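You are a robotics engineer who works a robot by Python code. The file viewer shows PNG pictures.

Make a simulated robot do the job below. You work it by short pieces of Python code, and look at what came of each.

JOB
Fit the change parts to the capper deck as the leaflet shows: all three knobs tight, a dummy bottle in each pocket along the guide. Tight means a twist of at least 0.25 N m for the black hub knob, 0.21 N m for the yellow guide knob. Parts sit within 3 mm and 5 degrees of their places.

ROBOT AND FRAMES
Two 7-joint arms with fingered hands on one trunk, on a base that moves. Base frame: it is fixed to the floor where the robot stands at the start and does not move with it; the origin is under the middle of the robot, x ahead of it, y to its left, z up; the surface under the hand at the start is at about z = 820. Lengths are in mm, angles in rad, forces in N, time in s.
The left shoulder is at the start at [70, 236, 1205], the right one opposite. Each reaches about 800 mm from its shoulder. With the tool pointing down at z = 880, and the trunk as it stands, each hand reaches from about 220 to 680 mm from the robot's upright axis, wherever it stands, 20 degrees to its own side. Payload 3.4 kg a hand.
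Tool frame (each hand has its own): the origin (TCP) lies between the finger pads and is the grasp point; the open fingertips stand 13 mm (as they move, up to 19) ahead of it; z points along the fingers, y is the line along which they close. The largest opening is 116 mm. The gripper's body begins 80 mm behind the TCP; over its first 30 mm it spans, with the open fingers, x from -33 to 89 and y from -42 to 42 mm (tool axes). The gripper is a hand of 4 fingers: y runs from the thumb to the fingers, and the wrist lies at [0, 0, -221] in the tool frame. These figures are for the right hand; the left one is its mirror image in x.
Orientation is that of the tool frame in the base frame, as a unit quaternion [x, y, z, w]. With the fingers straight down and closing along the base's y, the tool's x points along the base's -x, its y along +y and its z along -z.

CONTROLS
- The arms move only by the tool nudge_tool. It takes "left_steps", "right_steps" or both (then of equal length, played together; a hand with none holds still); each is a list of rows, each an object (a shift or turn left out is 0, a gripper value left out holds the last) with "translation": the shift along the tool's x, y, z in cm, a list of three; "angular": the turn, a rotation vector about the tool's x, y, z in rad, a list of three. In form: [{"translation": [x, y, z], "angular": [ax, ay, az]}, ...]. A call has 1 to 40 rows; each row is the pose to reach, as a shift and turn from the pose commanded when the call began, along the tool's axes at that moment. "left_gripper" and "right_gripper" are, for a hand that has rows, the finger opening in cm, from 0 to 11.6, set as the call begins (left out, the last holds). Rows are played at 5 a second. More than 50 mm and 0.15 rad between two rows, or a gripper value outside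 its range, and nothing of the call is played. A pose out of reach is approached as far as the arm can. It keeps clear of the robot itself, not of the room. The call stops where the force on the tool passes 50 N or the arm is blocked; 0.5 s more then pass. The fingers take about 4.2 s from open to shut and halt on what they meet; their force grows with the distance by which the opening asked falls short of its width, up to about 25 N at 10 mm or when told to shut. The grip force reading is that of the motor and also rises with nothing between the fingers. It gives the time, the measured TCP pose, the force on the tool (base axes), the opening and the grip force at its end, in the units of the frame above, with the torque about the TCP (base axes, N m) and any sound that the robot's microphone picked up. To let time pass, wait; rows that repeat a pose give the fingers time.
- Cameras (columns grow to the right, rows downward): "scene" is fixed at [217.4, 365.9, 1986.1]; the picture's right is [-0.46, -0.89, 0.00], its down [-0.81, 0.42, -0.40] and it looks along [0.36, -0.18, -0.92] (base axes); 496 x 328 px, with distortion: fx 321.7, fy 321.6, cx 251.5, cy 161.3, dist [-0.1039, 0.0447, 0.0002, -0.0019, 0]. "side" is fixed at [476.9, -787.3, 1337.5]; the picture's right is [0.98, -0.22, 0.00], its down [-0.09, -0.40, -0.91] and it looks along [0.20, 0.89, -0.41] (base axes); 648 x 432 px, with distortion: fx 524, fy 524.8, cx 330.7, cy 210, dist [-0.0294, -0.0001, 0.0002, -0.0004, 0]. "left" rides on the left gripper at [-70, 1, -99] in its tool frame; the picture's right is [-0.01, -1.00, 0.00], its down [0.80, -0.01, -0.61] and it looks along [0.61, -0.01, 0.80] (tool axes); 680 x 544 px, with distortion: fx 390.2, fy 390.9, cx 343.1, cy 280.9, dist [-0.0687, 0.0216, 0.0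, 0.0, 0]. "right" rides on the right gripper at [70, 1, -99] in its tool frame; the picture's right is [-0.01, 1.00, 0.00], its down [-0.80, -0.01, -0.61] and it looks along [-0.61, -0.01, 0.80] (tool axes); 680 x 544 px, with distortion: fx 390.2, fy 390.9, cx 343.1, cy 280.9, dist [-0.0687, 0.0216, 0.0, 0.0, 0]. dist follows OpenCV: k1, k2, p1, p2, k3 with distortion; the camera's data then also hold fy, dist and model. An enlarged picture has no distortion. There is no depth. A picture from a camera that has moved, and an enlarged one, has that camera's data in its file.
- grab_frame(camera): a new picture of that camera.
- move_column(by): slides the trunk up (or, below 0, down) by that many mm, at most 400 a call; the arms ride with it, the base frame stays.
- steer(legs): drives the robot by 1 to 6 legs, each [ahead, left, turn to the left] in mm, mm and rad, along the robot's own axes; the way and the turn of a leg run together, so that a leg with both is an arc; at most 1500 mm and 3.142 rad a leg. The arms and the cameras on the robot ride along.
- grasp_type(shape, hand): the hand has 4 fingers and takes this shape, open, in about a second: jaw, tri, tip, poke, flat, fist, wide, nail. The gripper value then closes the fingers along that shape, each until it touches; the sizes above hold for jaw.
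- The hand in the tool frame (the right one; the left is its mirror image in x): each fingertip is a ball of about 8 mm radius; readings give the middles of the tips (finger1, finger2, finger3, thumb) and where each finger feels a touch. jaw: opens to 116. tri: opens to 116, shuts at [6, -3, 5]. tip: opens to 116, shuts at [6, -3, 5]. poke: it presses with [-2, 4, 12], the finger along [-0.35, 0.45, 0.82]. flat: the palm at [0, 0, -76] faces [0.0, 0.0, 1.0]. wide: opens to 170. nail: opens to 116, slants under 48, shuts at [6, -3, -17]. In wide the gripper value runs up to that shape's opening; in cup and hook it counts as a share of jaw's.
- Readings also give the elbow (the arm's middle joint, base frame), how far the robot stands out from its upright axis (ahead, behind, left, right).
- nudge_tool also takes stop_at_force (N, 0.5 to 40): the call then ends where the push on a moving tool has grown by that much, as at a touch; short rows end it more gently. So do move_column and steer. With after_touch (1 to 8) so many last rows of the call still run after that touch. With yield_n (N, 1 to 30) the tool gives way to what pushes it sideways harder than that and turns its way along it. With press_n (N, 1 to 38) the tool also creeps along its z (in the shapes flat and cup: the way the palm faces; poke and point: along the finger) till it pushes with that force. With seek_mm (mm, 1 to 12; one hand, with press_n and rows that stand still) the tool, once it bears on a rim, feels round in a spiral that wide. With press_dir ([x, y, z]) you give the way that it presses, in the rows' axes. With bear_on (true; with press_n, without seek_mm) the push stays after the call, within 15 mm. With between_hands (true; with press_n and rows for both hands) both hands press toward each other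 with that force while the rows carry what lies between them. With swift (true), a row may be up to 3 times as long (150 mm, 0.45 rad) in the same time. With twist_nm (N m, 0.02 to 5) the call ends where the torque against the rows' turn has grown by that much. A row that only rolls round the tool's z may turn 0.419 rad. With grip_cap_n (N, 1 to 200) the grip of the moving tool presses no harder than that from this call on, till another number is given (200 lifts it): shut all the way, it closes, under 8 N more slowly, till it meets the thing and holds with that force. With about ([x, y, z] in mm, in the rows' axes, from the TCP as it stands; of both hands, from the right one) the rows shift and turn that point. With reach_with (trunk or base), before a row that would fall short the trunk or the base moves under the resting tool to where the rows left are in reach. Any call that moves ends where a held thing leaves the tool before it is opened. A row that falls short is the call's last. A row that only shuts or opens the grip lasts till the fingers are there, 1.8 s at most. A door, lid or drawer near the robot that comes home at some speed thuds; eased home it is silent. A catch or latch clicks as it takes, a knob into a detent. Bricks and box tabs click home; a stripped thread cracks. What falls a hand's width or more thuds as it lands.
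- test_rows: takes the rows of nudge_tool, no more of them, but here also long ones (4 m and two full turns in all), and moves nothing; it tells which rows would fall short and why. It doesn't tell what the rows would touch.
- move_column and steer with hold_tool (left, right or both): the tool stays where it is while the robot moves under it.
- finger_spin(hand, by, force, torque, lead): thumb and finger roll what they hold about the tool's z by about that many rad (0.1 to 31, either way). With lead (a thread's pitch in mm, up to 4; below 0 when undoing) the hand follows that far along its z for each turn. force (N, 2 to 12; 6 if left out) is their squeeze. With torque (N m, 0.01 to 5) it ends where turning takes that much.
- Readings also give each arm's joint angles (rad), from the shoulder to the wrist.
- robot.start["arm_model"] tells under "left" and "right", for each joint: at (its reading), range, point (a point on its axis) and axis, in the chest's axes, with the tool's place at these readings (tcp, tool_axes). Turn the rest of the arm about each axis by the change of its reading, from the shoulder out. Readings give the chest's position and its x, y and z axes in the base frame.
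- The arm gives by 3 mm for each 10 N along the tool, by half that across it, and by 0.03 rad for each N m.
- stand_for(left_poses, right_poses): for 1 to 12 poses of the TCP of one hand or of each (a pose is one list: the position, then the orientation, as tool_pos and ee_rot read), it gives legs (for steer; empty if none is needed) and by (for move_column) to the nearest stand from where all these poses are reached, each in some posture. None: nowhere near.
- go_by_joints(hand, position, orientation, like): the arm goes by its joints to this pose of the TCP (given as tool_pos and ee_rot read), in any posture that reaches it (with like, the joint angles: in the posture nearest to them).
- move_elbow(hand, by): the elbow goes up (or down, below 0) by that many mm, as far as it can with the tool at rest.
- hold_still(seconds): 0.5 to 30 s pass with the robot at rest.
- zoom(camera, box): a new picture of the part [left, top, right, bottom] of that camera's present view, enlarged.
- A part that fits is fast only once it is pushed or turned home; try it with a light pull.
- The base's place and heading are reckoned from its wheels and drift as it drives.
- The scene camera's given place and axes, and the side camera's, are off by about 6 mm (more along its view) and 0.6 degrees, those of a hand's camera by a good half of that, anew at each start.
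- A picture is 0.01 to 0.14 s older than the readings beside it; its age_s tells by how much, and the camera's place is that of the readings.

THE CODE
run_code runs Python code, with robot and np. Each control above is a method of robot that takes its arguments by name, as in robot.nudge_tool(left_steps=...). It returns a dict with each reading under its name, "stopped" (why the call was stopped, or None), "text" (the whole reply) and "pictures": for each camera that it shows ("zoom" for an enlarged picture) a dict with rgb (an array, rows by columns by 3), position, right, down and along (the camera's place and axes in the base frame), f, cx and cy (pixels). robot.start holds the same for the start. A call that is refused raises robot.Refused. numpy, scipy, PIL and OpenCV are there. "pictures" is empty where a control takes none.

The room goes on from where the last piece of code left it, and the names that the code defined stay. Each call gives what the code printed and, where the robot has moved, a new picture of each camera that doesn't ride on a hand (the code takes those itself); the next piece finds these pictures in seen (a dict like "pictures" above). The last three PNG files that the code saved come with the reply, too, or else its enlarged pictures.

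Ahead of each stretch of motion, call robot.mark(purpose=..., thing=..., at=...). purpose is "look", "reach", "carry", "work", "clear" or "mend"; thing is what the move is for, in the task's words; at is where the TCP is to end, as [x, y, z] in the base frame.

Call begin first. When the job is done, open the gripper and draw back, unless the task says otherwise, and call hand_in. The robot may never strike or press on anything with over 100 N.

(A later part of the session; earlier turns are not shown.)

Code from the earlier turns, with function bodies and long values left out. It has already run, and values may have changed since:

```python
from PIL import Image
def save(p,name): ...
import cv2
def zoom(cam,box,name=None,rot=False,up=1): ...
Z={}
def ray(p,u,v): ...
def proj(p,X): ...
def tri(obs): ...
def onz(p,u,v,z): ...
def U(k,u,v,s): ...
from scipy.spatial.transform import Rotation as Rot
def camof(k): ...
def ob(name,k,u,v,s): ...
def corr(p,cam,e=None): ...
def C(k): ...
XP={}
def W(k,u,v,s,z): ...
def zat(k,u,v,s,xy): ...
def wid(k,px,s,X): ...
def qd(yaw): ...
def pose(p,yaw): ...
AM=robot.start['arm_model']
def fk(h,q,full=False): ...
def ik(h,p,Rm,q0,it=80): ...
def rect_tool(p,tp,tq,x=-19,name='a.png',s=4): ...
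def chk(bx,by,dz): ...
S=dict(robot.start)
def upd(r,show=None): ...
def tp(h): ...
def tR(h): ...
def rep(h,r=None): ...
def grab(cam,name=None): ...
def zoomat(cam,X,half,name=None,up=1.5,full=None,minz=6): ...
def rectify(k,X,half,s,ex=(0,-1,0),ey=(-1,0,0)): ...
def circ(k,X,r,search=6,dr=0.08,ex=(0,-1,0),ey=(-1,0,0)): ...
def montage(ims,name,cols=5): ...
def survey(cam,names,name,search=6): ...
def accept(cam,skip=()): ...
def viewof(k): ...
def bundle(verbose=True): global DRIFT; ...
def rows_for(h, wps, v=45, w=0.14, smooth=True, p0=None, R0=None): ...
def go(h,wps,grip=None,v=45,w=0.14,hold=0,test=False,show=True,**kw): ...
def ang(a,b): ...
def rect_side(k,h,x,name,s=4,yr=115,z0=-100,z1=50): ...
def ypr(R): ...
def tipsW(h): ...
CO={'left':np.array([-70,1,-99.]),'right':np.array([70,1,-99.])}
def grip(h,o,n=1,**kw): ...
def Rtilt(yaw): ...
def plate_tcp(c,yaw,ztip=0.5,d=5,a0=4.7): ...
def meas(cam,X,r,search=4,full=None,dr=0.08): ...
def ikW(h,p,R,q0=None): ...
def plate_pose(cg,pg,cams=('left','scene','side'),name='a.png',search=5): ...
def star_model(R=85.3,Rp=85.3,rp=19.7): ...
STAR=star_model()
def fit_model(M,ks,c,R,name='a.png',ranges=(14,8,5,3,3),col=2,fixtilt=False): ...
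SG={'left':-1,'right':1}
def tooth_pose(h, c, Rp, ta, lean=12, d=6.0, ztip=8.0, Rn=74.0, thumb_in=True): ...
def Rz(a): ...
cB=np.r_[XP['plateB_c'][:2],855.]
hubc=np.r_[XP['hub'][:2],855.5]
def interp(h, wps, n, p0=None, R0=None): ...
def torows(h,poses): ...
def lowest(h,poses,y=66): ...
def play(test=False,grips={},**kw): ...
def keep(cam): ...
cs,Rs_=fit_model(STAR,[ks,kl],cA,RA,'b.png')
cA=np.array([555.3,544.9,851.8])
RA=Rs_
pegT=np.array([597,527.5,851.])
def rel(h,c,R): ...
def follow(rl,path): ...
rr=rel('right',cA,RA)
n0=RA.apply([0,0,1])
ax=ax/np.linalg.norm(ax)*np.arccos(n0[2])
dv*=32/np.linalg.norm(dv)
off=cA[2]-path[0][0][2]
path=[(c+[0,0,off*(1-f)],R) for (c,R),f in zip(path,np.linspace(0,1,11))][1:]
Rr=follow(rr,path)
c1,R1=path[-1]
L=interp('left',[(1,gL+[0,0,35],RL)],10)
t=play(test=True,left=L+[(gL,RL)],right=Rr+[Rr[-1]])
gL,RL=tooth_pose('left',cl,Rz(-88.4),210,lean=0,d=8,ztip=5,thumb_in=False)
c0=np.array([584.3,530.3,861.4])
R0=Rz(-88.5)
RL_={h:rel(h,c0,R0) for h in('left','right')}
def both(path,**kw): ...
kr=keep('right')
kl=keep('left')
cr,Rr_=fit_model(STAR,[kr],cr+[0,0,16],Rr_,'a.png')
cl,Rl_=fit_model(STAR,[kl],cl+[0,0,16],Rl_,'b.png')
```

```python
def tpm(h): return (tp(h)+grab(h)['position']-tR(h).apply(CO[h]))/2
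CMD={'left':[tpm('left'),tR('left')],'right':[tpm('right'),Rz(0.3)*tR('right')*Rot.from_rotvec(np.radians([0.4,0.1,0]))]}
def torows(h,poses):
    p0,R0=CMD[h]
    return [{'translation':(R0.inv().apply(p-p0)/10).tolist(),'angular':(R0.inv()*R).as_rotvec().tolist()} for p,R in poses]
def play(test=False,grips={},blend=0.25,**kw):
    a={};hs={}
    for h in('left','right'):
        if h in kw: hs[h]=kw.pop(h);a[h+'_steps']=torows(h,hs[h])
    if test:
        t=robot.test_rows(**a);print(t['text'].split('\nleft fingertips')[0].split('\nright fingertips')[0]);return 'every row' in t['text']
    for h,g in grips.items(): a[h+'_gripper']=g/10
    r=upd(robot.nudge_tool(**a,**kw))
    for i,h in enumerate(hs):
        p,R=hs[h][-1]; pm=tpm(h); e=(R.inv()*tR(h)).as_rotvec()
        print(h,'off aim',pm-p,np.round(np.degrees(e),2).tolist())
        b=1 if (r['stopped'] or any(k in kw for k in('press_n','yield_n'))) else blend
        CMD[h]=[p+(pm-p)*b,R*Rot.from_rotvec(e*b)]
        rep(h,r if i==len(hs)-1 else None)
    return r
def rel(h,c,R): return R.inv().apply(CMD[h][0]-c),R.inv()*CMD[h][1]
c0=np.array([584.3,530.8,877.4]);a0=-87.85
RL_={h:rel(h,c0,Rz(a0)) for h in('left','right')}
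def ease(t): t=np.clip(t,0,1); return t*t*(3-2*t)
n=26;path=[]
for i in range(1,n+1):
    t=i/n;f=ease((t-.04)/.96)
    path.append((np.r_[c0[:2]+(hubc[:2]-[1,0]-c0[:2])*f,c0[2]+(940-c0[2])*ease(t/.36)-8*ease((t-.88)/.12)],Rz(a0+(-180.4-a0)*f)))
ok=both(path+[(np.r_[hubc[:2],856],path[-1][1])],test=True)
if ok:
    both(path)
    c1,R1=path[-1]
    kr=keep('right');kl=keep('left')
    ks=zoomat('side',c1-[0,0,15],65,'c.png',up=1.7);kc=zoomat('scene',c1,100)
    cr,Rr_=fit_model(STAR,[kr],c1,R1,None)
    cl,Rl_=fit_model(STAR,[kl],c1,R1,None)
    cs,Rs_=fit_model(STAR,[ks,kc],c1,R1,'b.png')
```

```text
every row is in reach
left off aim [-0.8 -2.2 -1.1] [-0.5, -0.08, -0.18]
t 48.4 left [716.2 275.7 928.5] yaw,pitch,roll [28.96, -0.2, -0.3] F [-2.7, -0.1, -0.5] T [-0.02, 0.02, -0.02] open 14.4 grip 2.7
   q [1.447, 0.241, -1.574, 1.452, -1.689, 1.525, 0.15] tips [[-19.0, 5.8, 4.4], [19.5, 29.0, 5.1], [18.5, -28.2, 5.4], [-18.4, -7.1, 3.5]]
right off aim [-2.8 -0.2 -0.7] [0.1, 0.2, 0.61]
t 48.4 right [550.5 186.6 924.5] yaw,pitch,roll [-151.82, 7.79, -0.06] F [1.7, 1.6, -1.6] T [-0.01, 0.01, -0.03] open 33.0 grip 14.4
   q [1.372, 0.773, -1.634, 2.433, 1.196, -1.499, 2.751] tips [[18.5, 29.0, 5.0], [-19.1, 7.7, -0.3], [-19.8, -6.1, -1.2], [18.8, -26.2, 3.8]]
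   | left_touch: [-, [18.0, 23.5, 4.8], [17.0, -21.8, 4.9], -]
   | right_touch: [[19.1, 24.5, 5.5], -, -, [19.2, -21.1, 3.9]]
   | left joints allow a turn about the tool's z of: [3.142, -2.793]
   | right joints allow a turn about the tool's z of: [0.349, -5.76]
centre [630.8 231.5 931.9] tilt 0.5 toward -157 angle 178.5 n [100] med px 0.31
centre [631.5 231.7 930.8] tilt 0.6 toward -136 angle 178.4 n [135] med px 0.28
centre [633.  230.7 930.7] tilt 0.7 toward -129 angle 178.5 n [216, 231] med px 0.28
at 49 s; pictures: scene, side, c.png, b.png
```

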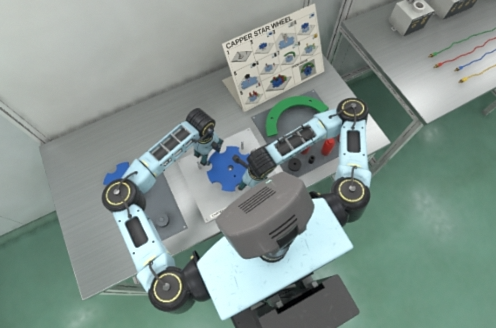

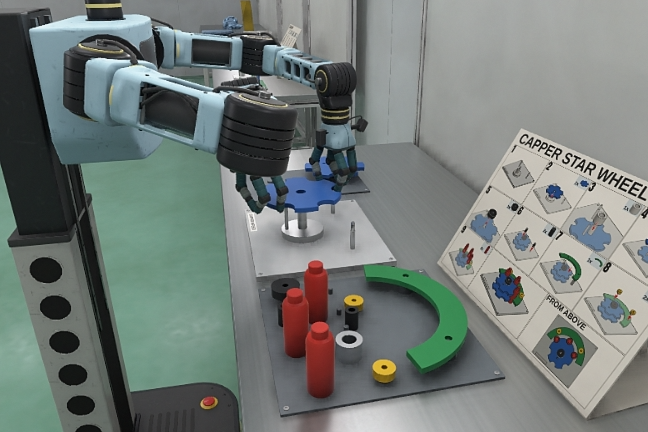

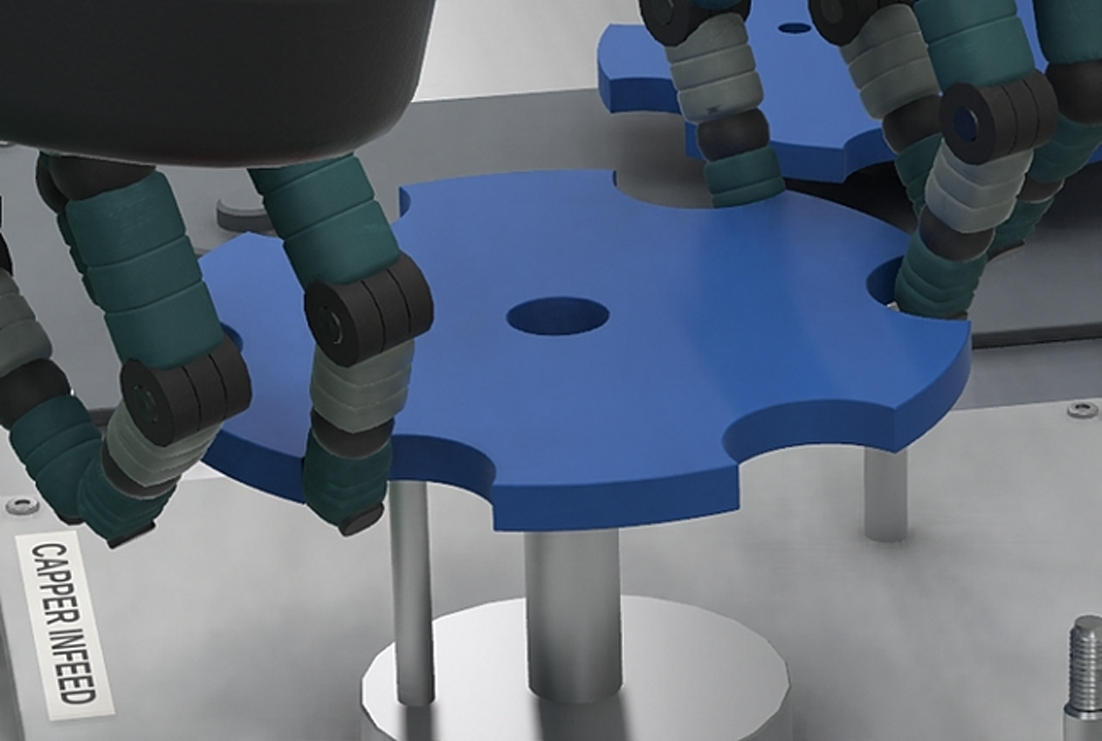

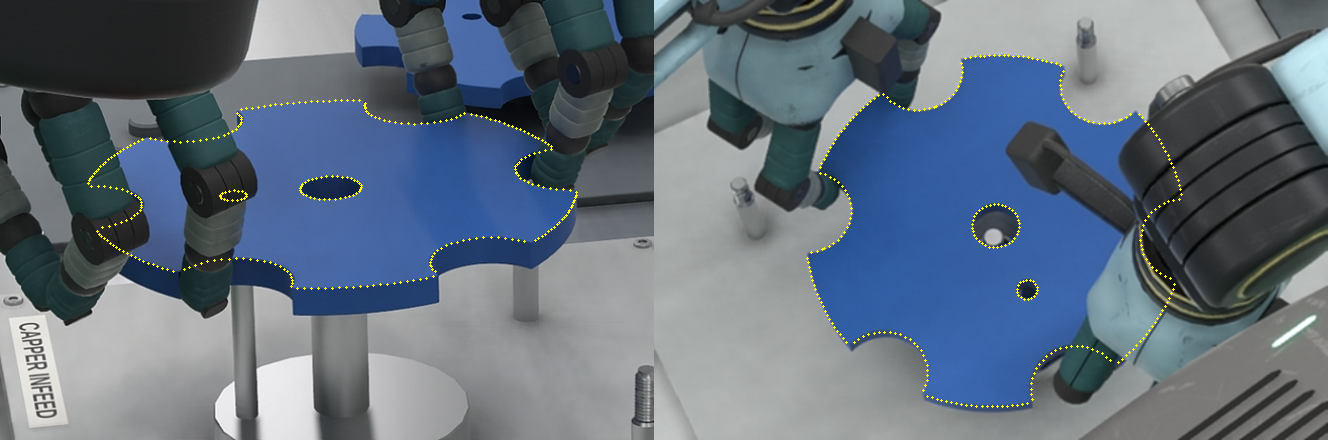

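```python
RL_={h:rel(h,cs,Rs_) for h in('left','right')}
R1=Rz(179.6); H=XP['hub'][:2]
r=both([(np.r_[H,z],R1) for z in (926,920,915)])
ks=zoomat('side',np.r_[H,900],65);kc=zoomat('scene',np.r_[H,915],100)
cs,Rs_=fit_model(STAR,[ks,kc],np.r_[H,915],R1,'b.png')
if np.linalg.norm(cs[:2]-H)<3:
    RL_={h:rel(h,cs,Rs_) for h in('left','right')}
    r=both([(np.r_[H,z],R1) for z in (914,910,906,902,897,892,887,882,877)],stop_at_force=5)
    ks=zoomat('side',np.r_[H,880]+[25,0,0],75,'c.png',up=1.7);kc=zoomat('scene',np.r_[H,880],110)
    cs,Rs_=fit_model(STAR,[ks,kc],np.r_[H,tp('left')[2]+2.3],R1,'b.png')
    print(tR('left').inv().apply(XP['studL']-[1.5,0,0]-tp('left')))
    kl=keep('left');save(Z[kl],'a.png')
```

```text
left off aim [ 1.3 -2.1 -0.3] [-0.32, -0.15, 0.05]
t 52.1 left [718.7 277.2 913. ] yaw,pitch,roll [29.91, 0.36, 0.02] F [-2.8, -1.3, -1.0] T [0.0, 0.0, 0.02] open 14.0 grip 3.0
   q [1.419, 0.248, -1.588, 1.438, -1.703, 1.494, 0.15] tips [[-19.0, 5.8, 4.4], [19.5, 29.0, 5.1], [18.5, -28.2, 5.4], [-18.4, -7.1, 3.5]]
right off aim [-2.8  0.1 -0. ] [0.1, 0.52, 0.66]
t 52.1 right [552.6 186.4 911.1] yaw,pitch,roll [-150.89, 7.51, -0.29] F [2.9, 0.6, -0.5] T [0.01, 0.01, -0.03] open 33.0 grip 13.7
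   q [1.347, 0.766, -1.662, 2.403, 1.157, -1.482, 2.721] tips [[18.5, 29.0, 5.0], [-19.1, 7.7, -0.3], [-19.8, -6.1, -1.2], [18.8, -26.2, 3.8]]
   | left_touch: [-, [17.4, 22.8, 5.2], [16.3, -21.9, 5.5], -]
   | right_touch: [[18.9, 23.6, 4.3], -, -, [19.9, -21.3, 4.2]]
   | left joints allow a turn about the tool's z of: [3.142, -2.793]
   | right joints allow a turn about the tool's z of: [0.349, -5.934]
centre [635.  231.8 915.4] tilt 0.1 toward 15 angle 179.4 n [212, 233] med px 0.27
left off aim [-0.5 -0.7 -1.1] [-0.29, 0.06, 0.01]
t 54.9 left [716.1 278.8 873.3] yaw,pitch,roll [30.13, 0.47, -0.01] F [-3.0, -0.5, -1.2] T [0.01, 0.0, -0.01] open 13.9 grip 3.4
   q [1.36, 0.234, -1.63, 1.401, -1.752, 1.428, 0.141] tips [[-19.0, 5.8, 4.4], [19.5, 29.0, 5.1], [18.5, -28.2, 5.4], [-18.4, -7.1, 3.5]]
right off aim [-1.3 -0.7 -0.6] [0.01, 0.18, 0.21]
t 54.9 right [552.9 186.  872.4] yaw,pitch,roll [-150.42, 7.36, -0.4] F [2.5, 2.9, -0.7] T [-0.01, 0.01, 0.01] open 33.0 grip 13.7
   q [1.286, 0.761, -1.751, 2.354, 1.035, -1.408, 2.704] tips [[18.5, 29.0, 5.0], [-19.1, 7.7, -0.3], [-19.8, -6.1, -1.2], [19.5, -27.9, 3.3]]
   | left_touch: [-, [17.3, 22.9, 4.9], [18.5, -22.3, 4.5], -]
   | right_touch: [[18.4, 22.3, 5.1], -, -, [18.9, -22.5, 3.9]]
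   | left joints allow a turn about the tool's z of: [3.142, -2.967]
   | right joints allow a turn about the tool's z of: [0.349, -6.109]
centre [634.2 231.4 876.5] tilt 0.3 toward -159 angle -179.9 n [176, 185] med px 0.28
[-27.   36.4 -19.8]
at 56 s; pictures: scene, side, c.png, b.png, a.png
```

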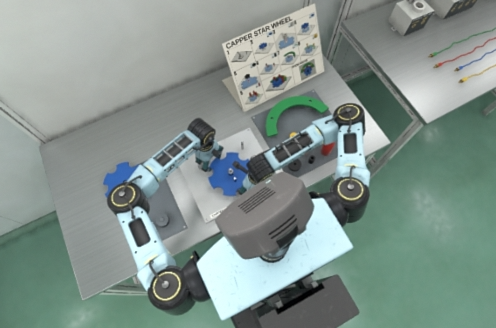

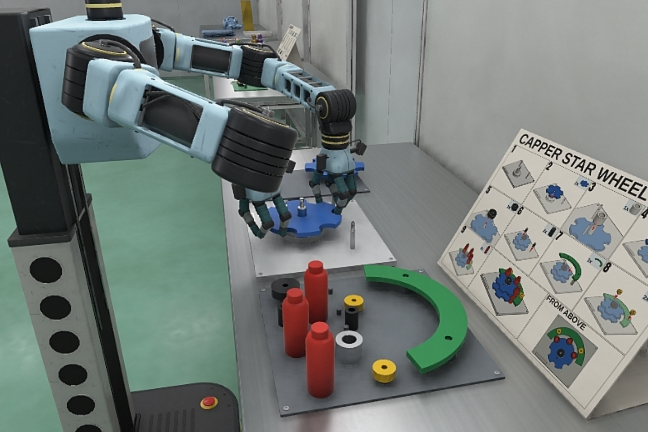

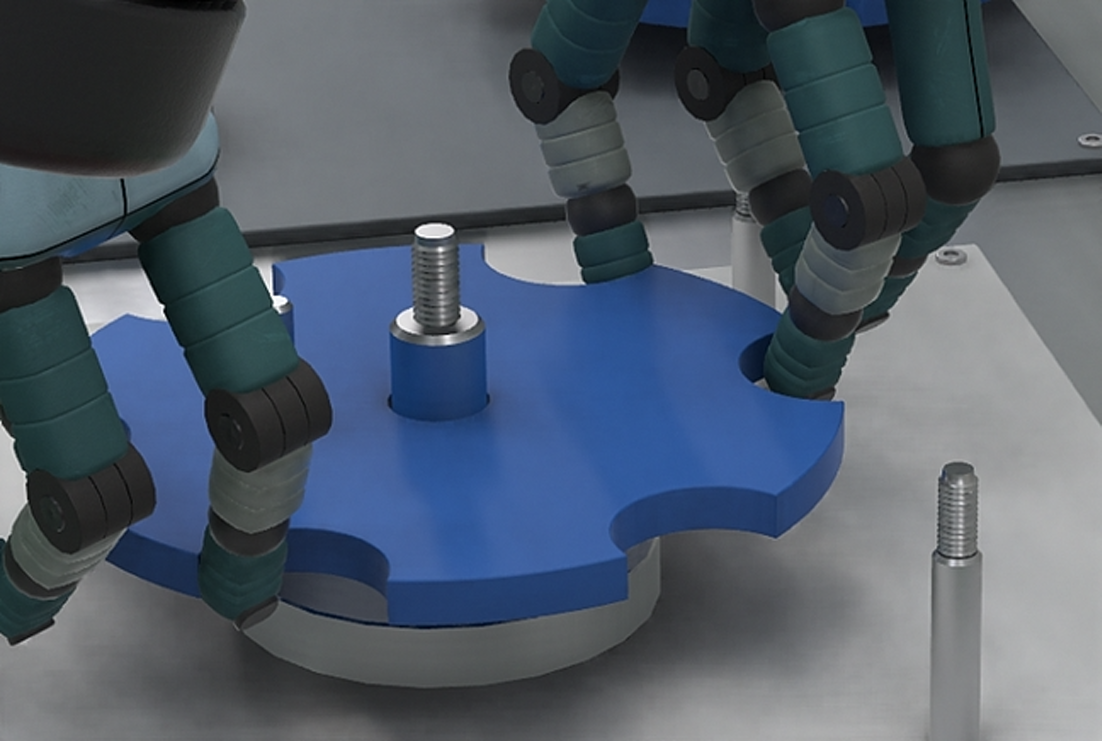

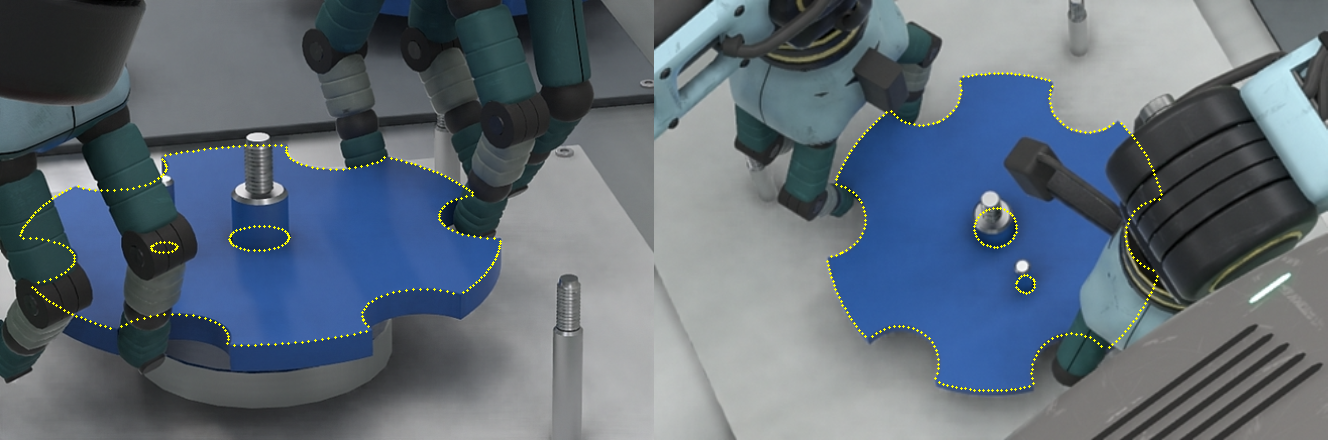

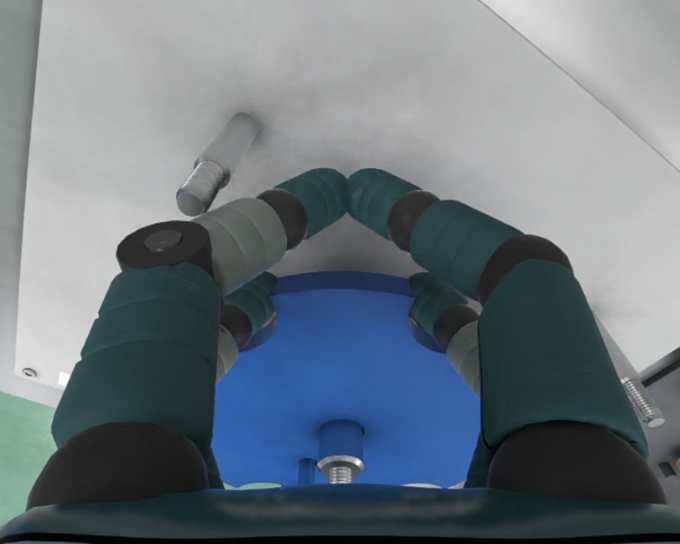

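```python
pl,Rl=CMD['left'];pr,Rr0=CMD['right']
inw=Rl.apply([1,0,0]);lat=Rl.apply([0,1,0])
L=[(pl+inw*d-lat*l+[0,0,z],Rl) for d,l,z in [(2.5,0,0),(5,0,0),(7,.5,0),(7.5,.5,0),(7.5,1,0),(7.5,1,0),(7.5,1,0),(7.5,1,0),(7.5,1,0),(7.5,1,1),(7.5,1,4),(7.5,1,10),(7.5,1,20),(7.5,1,32),(7.5,1,48),(7.5,5,66)]]
Rr=[(pr+[0,0,-z],Rr0) for z in [0,0,0,0,0,0,1,2,4,7,10,13,16,18.5,20,20.7]]
robot.mark(purpose='carry',thing='star wheel plate',at=Rr[-1][0].tolist())
r=play(left=L,right=Rr,grips={'left':54})
ks=zoomat('side',np.r_[H,870],75,'c.png',up=1.7);kc=zoomat('scene',np.r_[H,860],110)
cs,Rs_=fit_model(STAR,[ks,kc],np.r_[H,856],R1,'b.png')
```

```text
left off aim [ 2.3  0.7 -0.1] [-0.21, 0.05, 0.0]
t 60.3 left [716.  272.3 941.3] yaw,pitch,roll [30.13, 0.47, -0.01] F [0.3, -0.5, 0.0] T [0.01, 0.04, -0.02] open 54.0 grip 0.1
   q [1.459, 0.241, -1.557, 1.461, -1.672, 1.543, 0.175] tips [[-18.9, 36.7, 5.7], [18.8, 34.9, 5.3], [18.1, -34.6, 5.1], [-18.4, -34.2, 4.9]]
right off aim [-0.9 -0.1 -0.4] [0.0, 0.14, 0.27]
t 60.3 right [553.3 186.5 851.6] yaw,pitch,roll [-150.53, 7.37, -0.4] F [3.5, 1.4, -0.1] T [0.03, -0.01, -0.04] open 33.0 grip 13.9
   q [1.244, 0.749, -1.782, 2.321, 0.974, -1.382, 2.709] tips [[18.5, 29.0, 5.0], [-19.1, 7.7, -0.3], [-19.8, -6.1, -1.2], [19.5, -27.9, 3.3]]
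   | right_touch: [[19.5, 23.6, 5.1], -, -, [19.0, -21.4, 3.7]]
   | left joints allow a turn about the tool's z of: [3.142, -2.793]
   | right joints allow a turn about the tool's z of: [0.349, -6.109]
centre [633.9 231.8 856.1] tilt 0.1 toward 161 angle 179.6 n [176, 203] med px 0.26
at 60 s; pictures: scene, side, c.png, b.png
```

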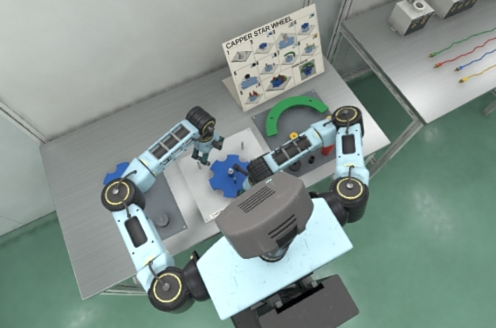

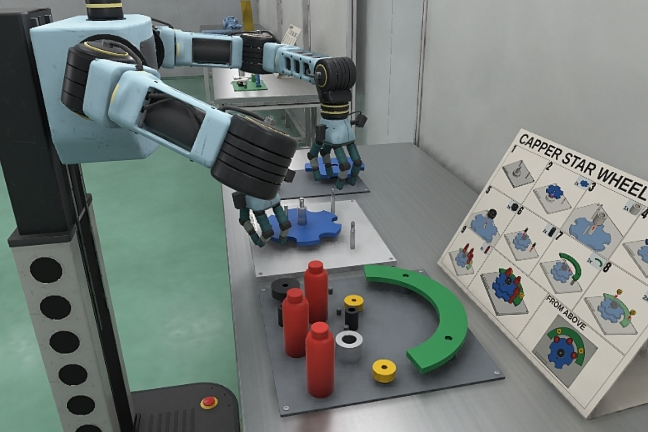

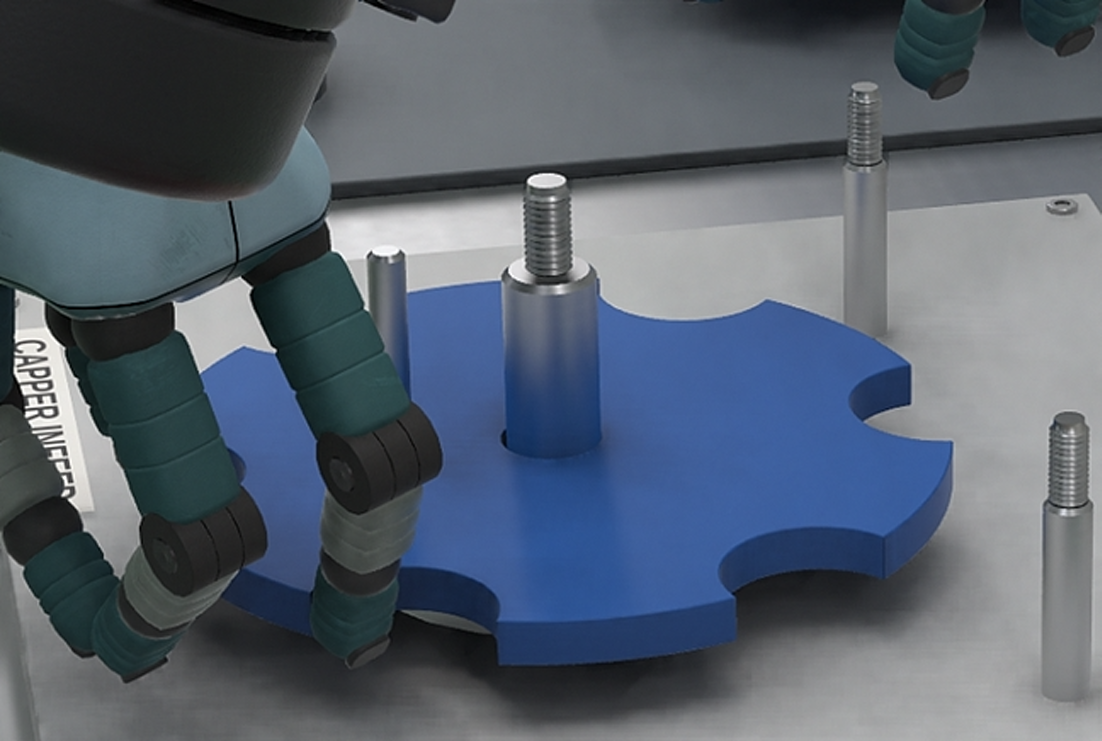

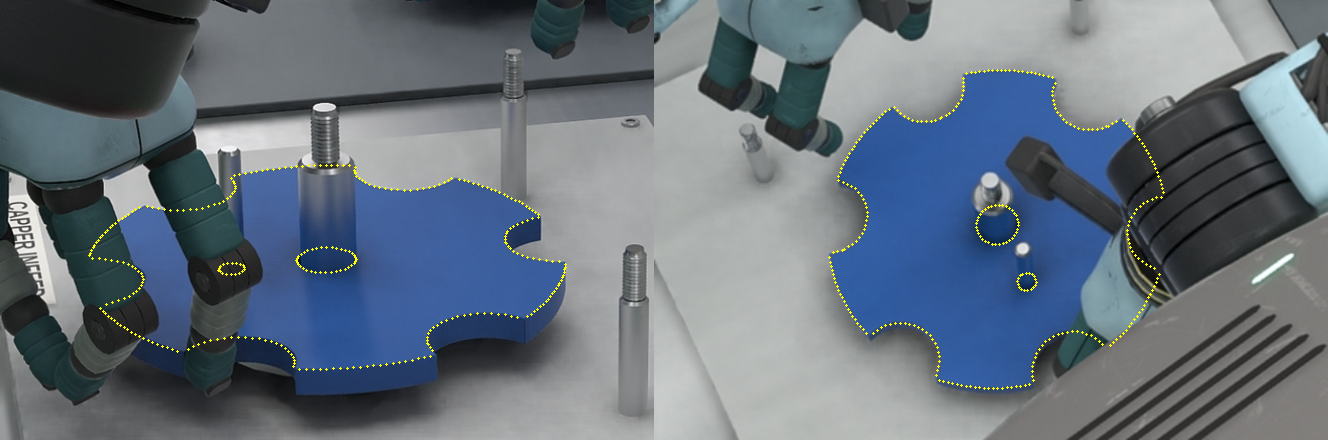

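```python
for n in ['spacer','hubknob','slv1','slv2','yel1','yel2','bot1','bot2','bot3','gh1','gh2','studL','studR','plateB_c','plateB_p']: print(n,XP[n])
for sh in ([10,130],[10,170],[25,150]):
  for nm,c_,R_p in [('B',cB,Rz(140)),('Bup',cB+[0,0,70],Rz(140)),('hub',hubc+[0,0,40],Rz(180))]:
    for h,t,kw in (('left',270,dict(lean=0,thumb_in=False)),('right',90,dict(lean=8))):
        p_,R=tooth_pose(h,c_,R_p,t,ztip=5,**kw); q0=np.array(AM[h]['at']); q0[6]=np.clip(q0[6]-SG[h]*np.radians(ypr(R)[0]),-2.9,2.9)
        q,ep,er,el=ikW(h,p_-np.r_[sh,0],R,q0); print(sh,nm,h,np.round(q,2).tolist(),round(ep,1),round(er,3))
pr,Rr0=CMD['right'];pl,Rl=CMD['left'];sp=XP['spacer']-[1.5,0,0]
robot.mark(purpose='clear',thing='star wheel plate',at=(pr+[0,0,110]).tolist())
play(right=[(pr,Rr0)],grips={'right':54})
n=18
Rr=interp('right',[(1/n,pr+[0,0,14],None),(2/n,pr+[0,0,48],None),(3/n,pr+[4,-10,90],None),(4/n,pr+[12,-40,120],None),(12/n,[sp[0],sp[1]+14,975],-170),(13/n,[sp[0],sp[1],962],None),(17/n,[sp[0],sp[1],888],None)],n)[:17]
L=interp('left',[(.2,pl+[15,40,15],None),(1,[825,521,935],50)],17)
print(lowest('right',Rr,35))
if play(test=True,left=L,right=Rr):
    robot.mark(purpose='reach',thing='spacer',at=[sp[0],sp[1],851])
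    play(left=L,right=Rr,grips={'right':46,'left':64})
    survey('right',['spacer','slv2','yel2','slv1','tr_nr','bot2'],'a.png',4)
    grab('right','b.png')
```

```text
spacer [ 636.3 -174.8  855.2]
hubknob [565.6  -3.5 853.6]
slv1 [554.  -74.5 859.4]
slv2 [ 657.1 -108.5  859.4]
yel1 [672.1 -64.5 846.8]
yel2 [ 671.4 -234.8  846.8]
bot1 [606.7 -73.5 928.9]
bot2 [ 562.2 -147.   928.9]
bot3 [ 581.  -235.4  928.9]
gh1 [778.7 -21.9 855.6]
gh2 [ 779.3 -205.1  855.7]
studL [722.8 323.9 892.9]
studR [723.4 140.5 892.8]
plateB_c [788.7 598.5 855.7]
plateB_p [762.6 620.3 855.7]
[10, 130] B left [1.34, 0.53, -1.58, 0.91, -1.65, 1.35, -0.31] 0.0 0.0
[10, 130] B right [1.22, -0.13, -1.54, 1.05, 1.19, -1.33, 1.89] 0.1 0.0
[10, 130] Bup left [1.45, 0.59, -1.56, 1.02, -1.63, 1.48, -0.26] 0.1 0.0
[10, 130] Bup right [1.35, -0.1, -1.49, 1.15, 1.27, -1.44, 1.94] 0.1 0.0
[10, 130] hub left [1.44, 0.03, -1.71, 1.54, -1.7, 1.42, 1.52] 0.0 0.0
[10, 130] hub right [1.02, 1.31, -1.28, 2.12, 1.42, -1.33, 0.78] 0.2 0.0
[10, 170] B left [1.34, 0.46, -1.59, 0.92, -1.66, 1.35, -0.23] 0.0 0.0
[10, 170] B right [1.21, 0.03, -1.53, 1.23, 1.17, -1.35, 1.92] 0.2 0.0
[10, 170] Bup left [1.46, 0.52, -1.56, 1.03, -1.63, 1.48, -0.19] 0.1 0.0
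[10, 170] Bup right [1.33, 0.05, -1.47, 1.32, 1.27, -1.46, 1.95] 0.0 0.0
[10, 170] hub left [1.43, -0.12, -1.71, 1.37, -1.68, 1.42, 1.5] 0.1 0.0
[10, 170] hub right [1.0, 1.41, -1.27, 2.08, 1.48, -1.3, 0.65] 0.0 0.0
[25, 150] B left [1.34, 0.57, -1.59, 1.05, -1.67, 1.34, -0.2] 0.0 0.0
[25, 150] B right [1.21, -0.02, -1.55, 1.23, 1.16, -1.35, 1.96] 0.0 0.0
[25, 150] Bup left [1.45, 0.62, -1.56, 1.15, -1.63, 1.48, -0.17] 0.0 0.0
[25, 150] Bup right [1.33, 0.0, -1.49, 1.32, 1.26, -1.46, 2.0] 0.0 0.0
[25, 150] hub left [1.44, -0.03, -1.72, 1.51, -1.7, 1.42, 1.57] 0.0 0.0
[25, 150] hub right [0.99, 1.41, -1.28, 2.16, 1.45, -1.3, 0.73] 0.0 0.0
right off aim [-0.9 -0.4 -0.6] [0.04, -0.01, 0.09]
t 63.1 right [552.5 186.5 850.5] yaw,pitch,roll [-150.42, 7.25, -0.37] F [-0.5, -0.3, -0.3] T [-0.05, -0.01, -0.02] open 54.3 grip 0.0
   q [1.244, 0.744, -1.78, 2.314, 0.977, -1.381, 2.704] tips [[19.3, 35.8, 4.5], [-19.1, 34.4, 4.0], [-19.4, -34.4, 3.7], [18.7, -35.8, 5.3]]
   | left_mean force: [0.05, 0.11, -0.13]
   | right_mean force: [0.43, 0.03, -0.07]
   | right joints allow a turn about the tool's z of: [0.349, -6.109]
[846, 880, 922, 952, 953, 954, 955, 955, 956, 957, 958, 959, 946, 927, 909, 890, 872]
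every row is in reach
left off aim [-0.9  1.   0.2] [0.11, 0.3, -0.05]
t 67.1 left [823.2 521.6 935.3] yaw,pitch,roll [50.05, 0.3, 0.11] F [0.4, 0.5, -0.6] T [0.0, 0.01, 0.0] open 64.3 grip 0.0
   q [1.449, 0.641, -1.513, 1.173, -1.651, 1.515, -0.162] tips [[-19.1, 40.0, 4.8], [19.2, 40.2, 4.7], [18.9, -40.3, 5.2], [-19.3, -40.2, 5.1]]
right off aim [-5.  -0.1 -2.3] [0.24, -0.09, 0.24]
t 67.1 right [ 631.3 -174.7  886.2] yaw,pitch,roll [-170.24, -0.09, 0.24] F [0.1, 1.0, -1.0] T [-0.01, -0.01, 0.0] open 44.6 grip 0.1
   q [1.225, 1.557, -1.511, 1.845, 1.487, -1.295, 1.7] tips [[19.0, 30.9, 3.6], [-19.0, 31.5, 5.4], [-19.2, -30.8, 5.1], [19.5, -30.9, 5.0]]
   | left joints allow a turn about the tool's z of: [2.793, -3.142]
   | right joints allow a turn about the tool's z of: [1.222, -4.712]
right spacer [-3.7  0.   0. ] 20.13 1.35
right slv2 [-3.   0.2  0. ] 5.53 1.3
right yel2 [-3.   0.2  0. ] 16.05 1.35
right slv1 [-3.9 -0.3  0. ] 5.75 0.05
right tr_nr [-2.4  3.2  0. ] 3.53 0.16
right bot2 [-2.8 -0.6  0. ] 11.34 0.46
at 67 s; pictures: scene, side, a.png, b.png
```

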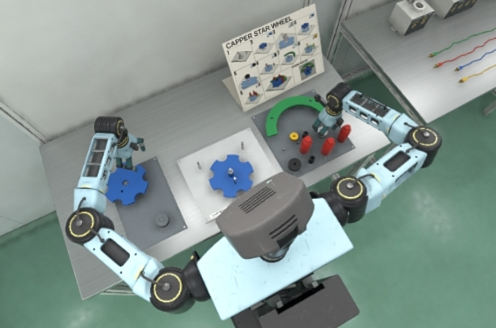

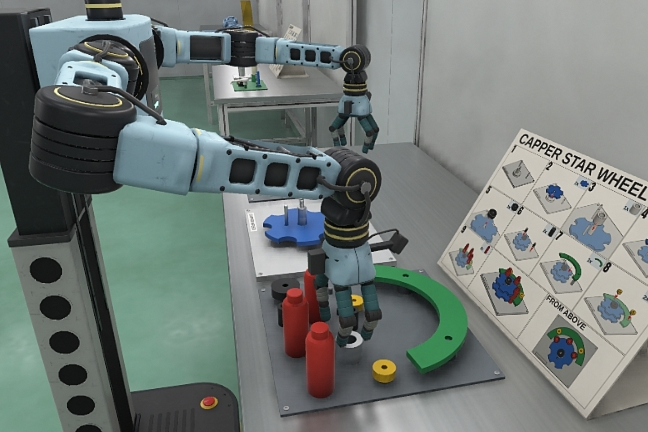

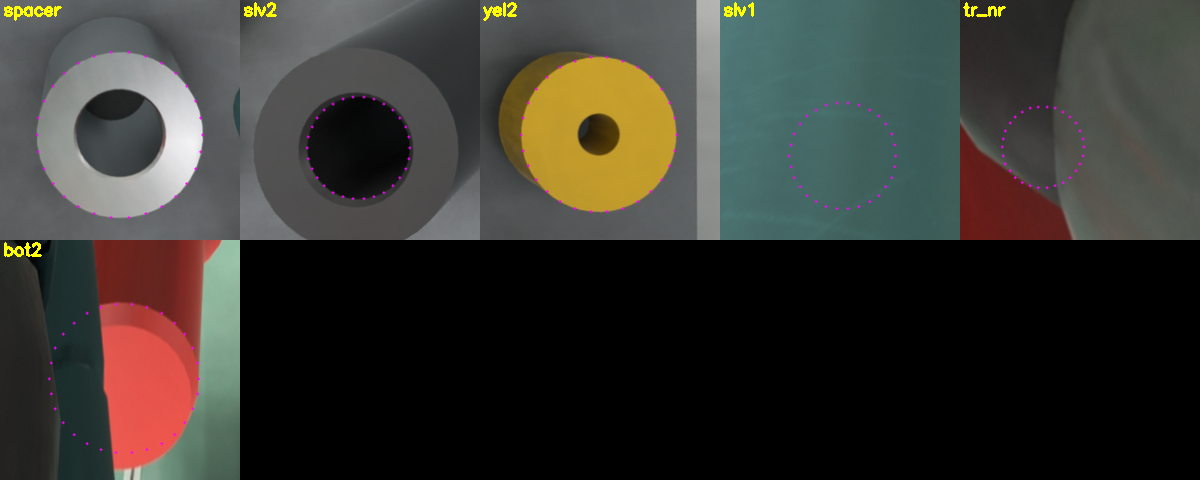

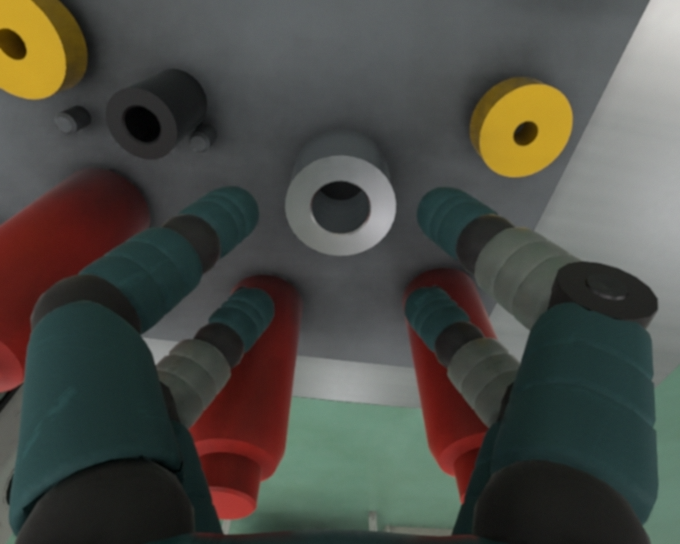

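```python
def overlay_tips(h,cam,name,half=50,center=None,up=1.7,extra=()):
    T=tipsW(h); k=zoomat(cam,T.mean(0) if center is None else center,half) if cam not in('left','right') else keep(cam)
    p=C(k);im=cv2.resize(np.asarray(p['rgb']).astype('uint8'),None,fx=up,fy=up,interpolation=cv2.INTER_CUBIC)
    for t in T:
        u,v=proj(p,t);r_=8*p['f']/((t-p['position'])@p['along'])
        cv2.circle(im,(int((u+.5)*up*8),int((v+.5)*up*8)),int(r_*up*8),(255,0,255),1,cv2.LINE_AA,3)
    Image.fromarray(im).save(name); print(cam,'px/mm',r_/8*up); return k
accept('right',skip=['slv1','tr_nr','bot2','slv2'])
overlay_tips('right','side','a.png',45,center=tp('right')-[0,0,15]);overlay_tips('right','scene','b.png',50,up=2);overlay_tips('right','right','c.png')
print(tp('right'),tpm('right'),S['robot x, y, heading'],S['chest position'],S['chest axes'])
```

```text
side px/mm 6.745905653930963
scene px/mm 2.9725616523243206
right px/mm 6.01088112634469
[ 631.3 -174.7  886.2] [ 629.8 -174.9  885.7] [242.5, 276.8, -0.003] [244.0, 277.3, 1203.7] [[1.0, -0.0017, -0.0028], [0.0017, 1.0, 0.0007], [0.0028, -0.0007, 1.0]]
at 67 s; pictures: a.png, b.png, c.png
```

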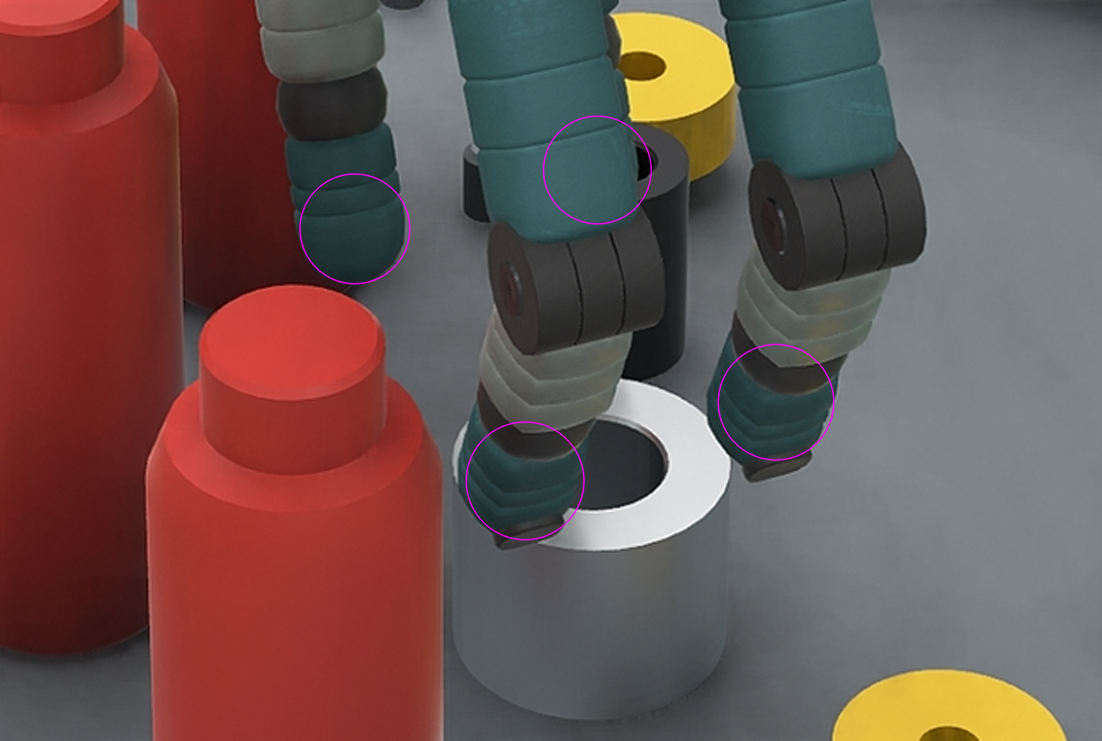

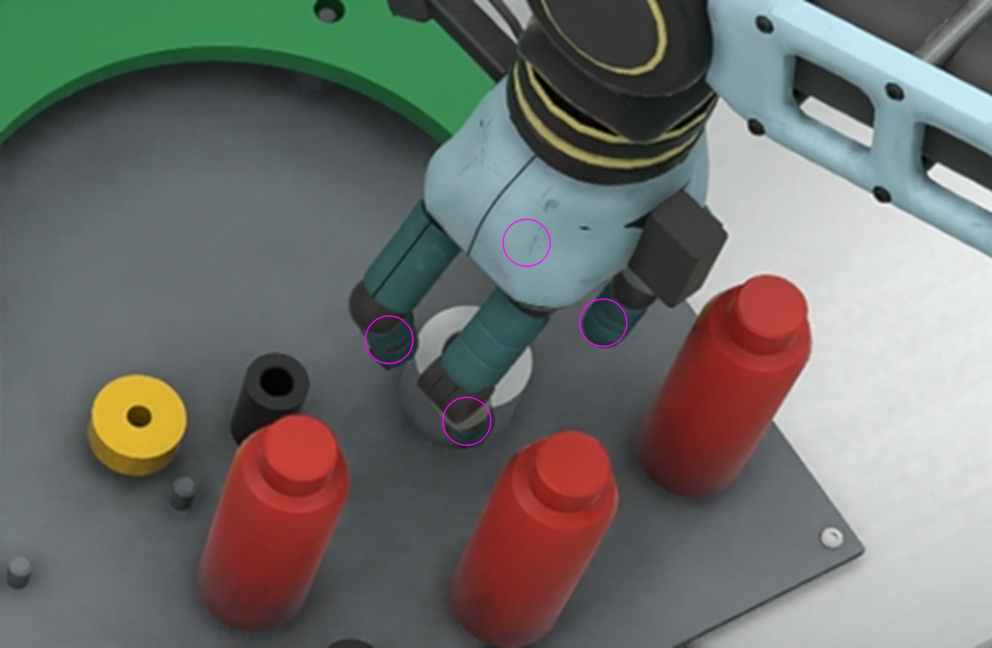

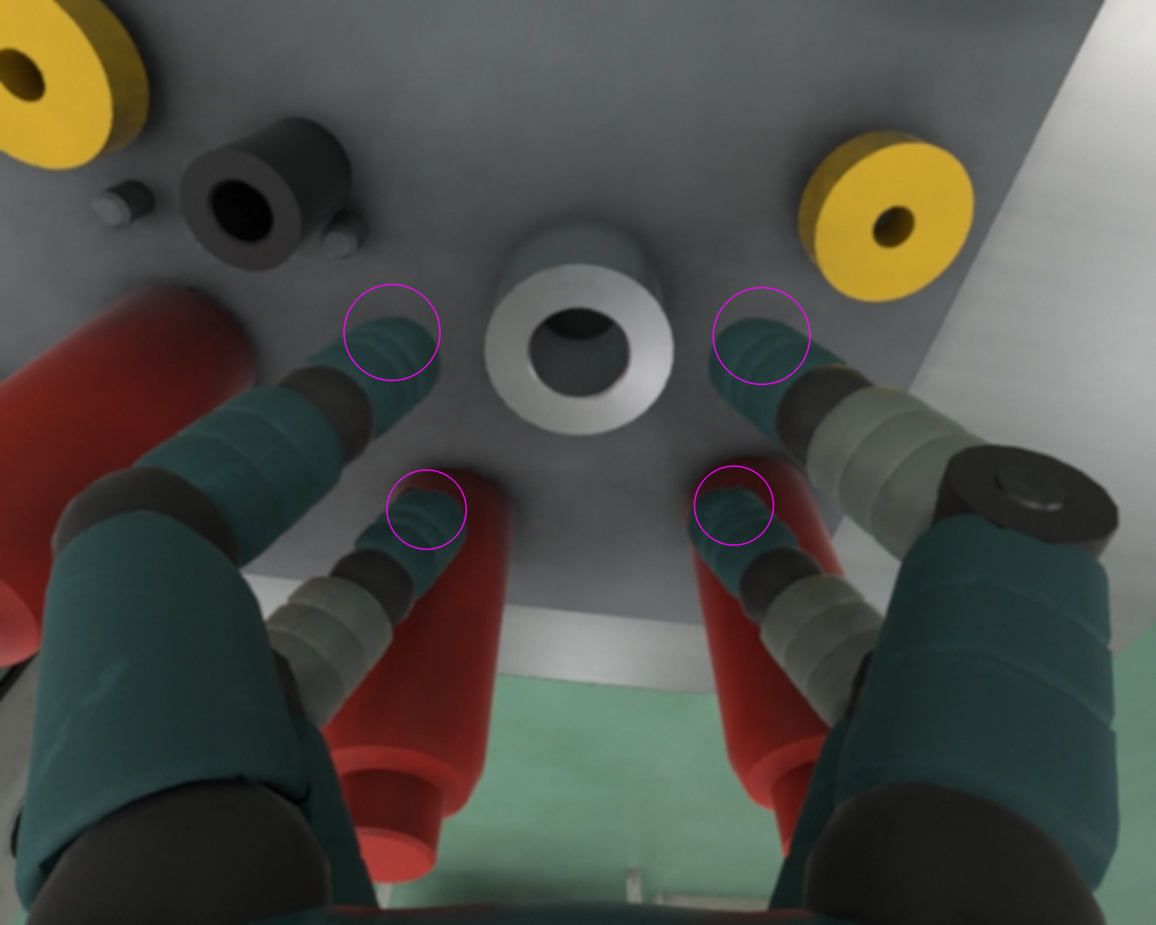

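```python
def tpm(h): return tp(h)
CMD['right'][0]=np.array([630.5,-174.8,886.2]); CMD['left'][0]=tp('left')
sp=XP['spacer']; R=qd(np.radians(-170))
play(right=[(np.r_[sp[:2]-[2,0],879],R),(np.r_[sp[:2],869],R),(np.r_[sp[:2],859],R),(np.r_[sp[:2],851],R)])
play(right=[tuple(CMD['right'])],grips={'right':10},grip_cap_n=10)
def meas_multi(X,r,cams=('right','scene','side'),name='a.png',search=4,dr=0.05,thr=0.45):
    o=[];ims=[];out={}
    for cam in cams:
        m=meas(cam,X,r,search,dr=dr); print(cam,m[0],round(m[1],2),round(m[2],2)); ims.append(cv2.resize(m[3],(360,360))); out[cam]=m
        if m[2]>thr and cam in('scene','side'): o.append(m[4])
    if len(o)>1: print('fixed',tri(o))
    if name: montage(ims,name)
    return out
m=meas_multi(sp,20.0); grab('right','b.png')
```

```text
right off aim [2.2 1.3 0. ] [0.24, -0.09, 0.24]
t 68.3 right [ 638.5 -173.5  851. ] yaw,pitch,roll [-170.24, -0.09, 0.24] F [-0.3, 0.5, 0.2] T [-0.01, 0.0, -0.02] open 44.6 grip 0.1
   q [1.166, 1.491, -1.545, 1.775, 1.461, -1.208, 1.703] tips [[19.0, 30.9, 3.6], [-19.0, 31.5, 5.4], [-19.2, -30.8, 5.1], [19.5, -30.9, 5.0]]
   | right joints allow a turn about the tool's z of: [1.222, -4.712]
right off aim [ 1.4  0.9 -0.3] [0.17, 0.04, 0.18]
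t 69.7 right [ 638.2 -173.6  850.7] yaw,pitch,roll [-170.24, 0.02, 0.23] F [-0.5, -0.6, -1.3] T [-0.05, -0.06, -0.01] open 17.1 grip 9.6
   q [1.166, 1.492, -1.545, 1.775, 1.459, -1.206, 1.703] tips [[18.8, 17.2, 4.6], [-18.8, 17.3, 5.4], [-18.2, -17.1, 5.0], [19.9, -13.9, 4.5]]
   | left_mean force: [-0.23, 0.01, -0.02]
   | right_mean force: [-0.02, 0.09, 0.0]
   | right_touch: [[15.1, 13.1, 5.1], [-13.3, 14.4, 4.2], [-16.3, -12.2, 4.8], [15.2, -10.7, 3.4]]
   | right joints allow a turn about the tool's z of: [1.222, -4.712]
right [ 632.8 -174.8  855.2] 20.32 1.46
scene [ 635.8 -175.   855.2] 20.21 0.67
side [ 636.  -174.1  855.2] 20.08 1.34
fixed (array([ 635.8, -174.8,  855.7]), [0.1, 0.1])
at 70 s; pictures: scene, side, a.png, b.png
```

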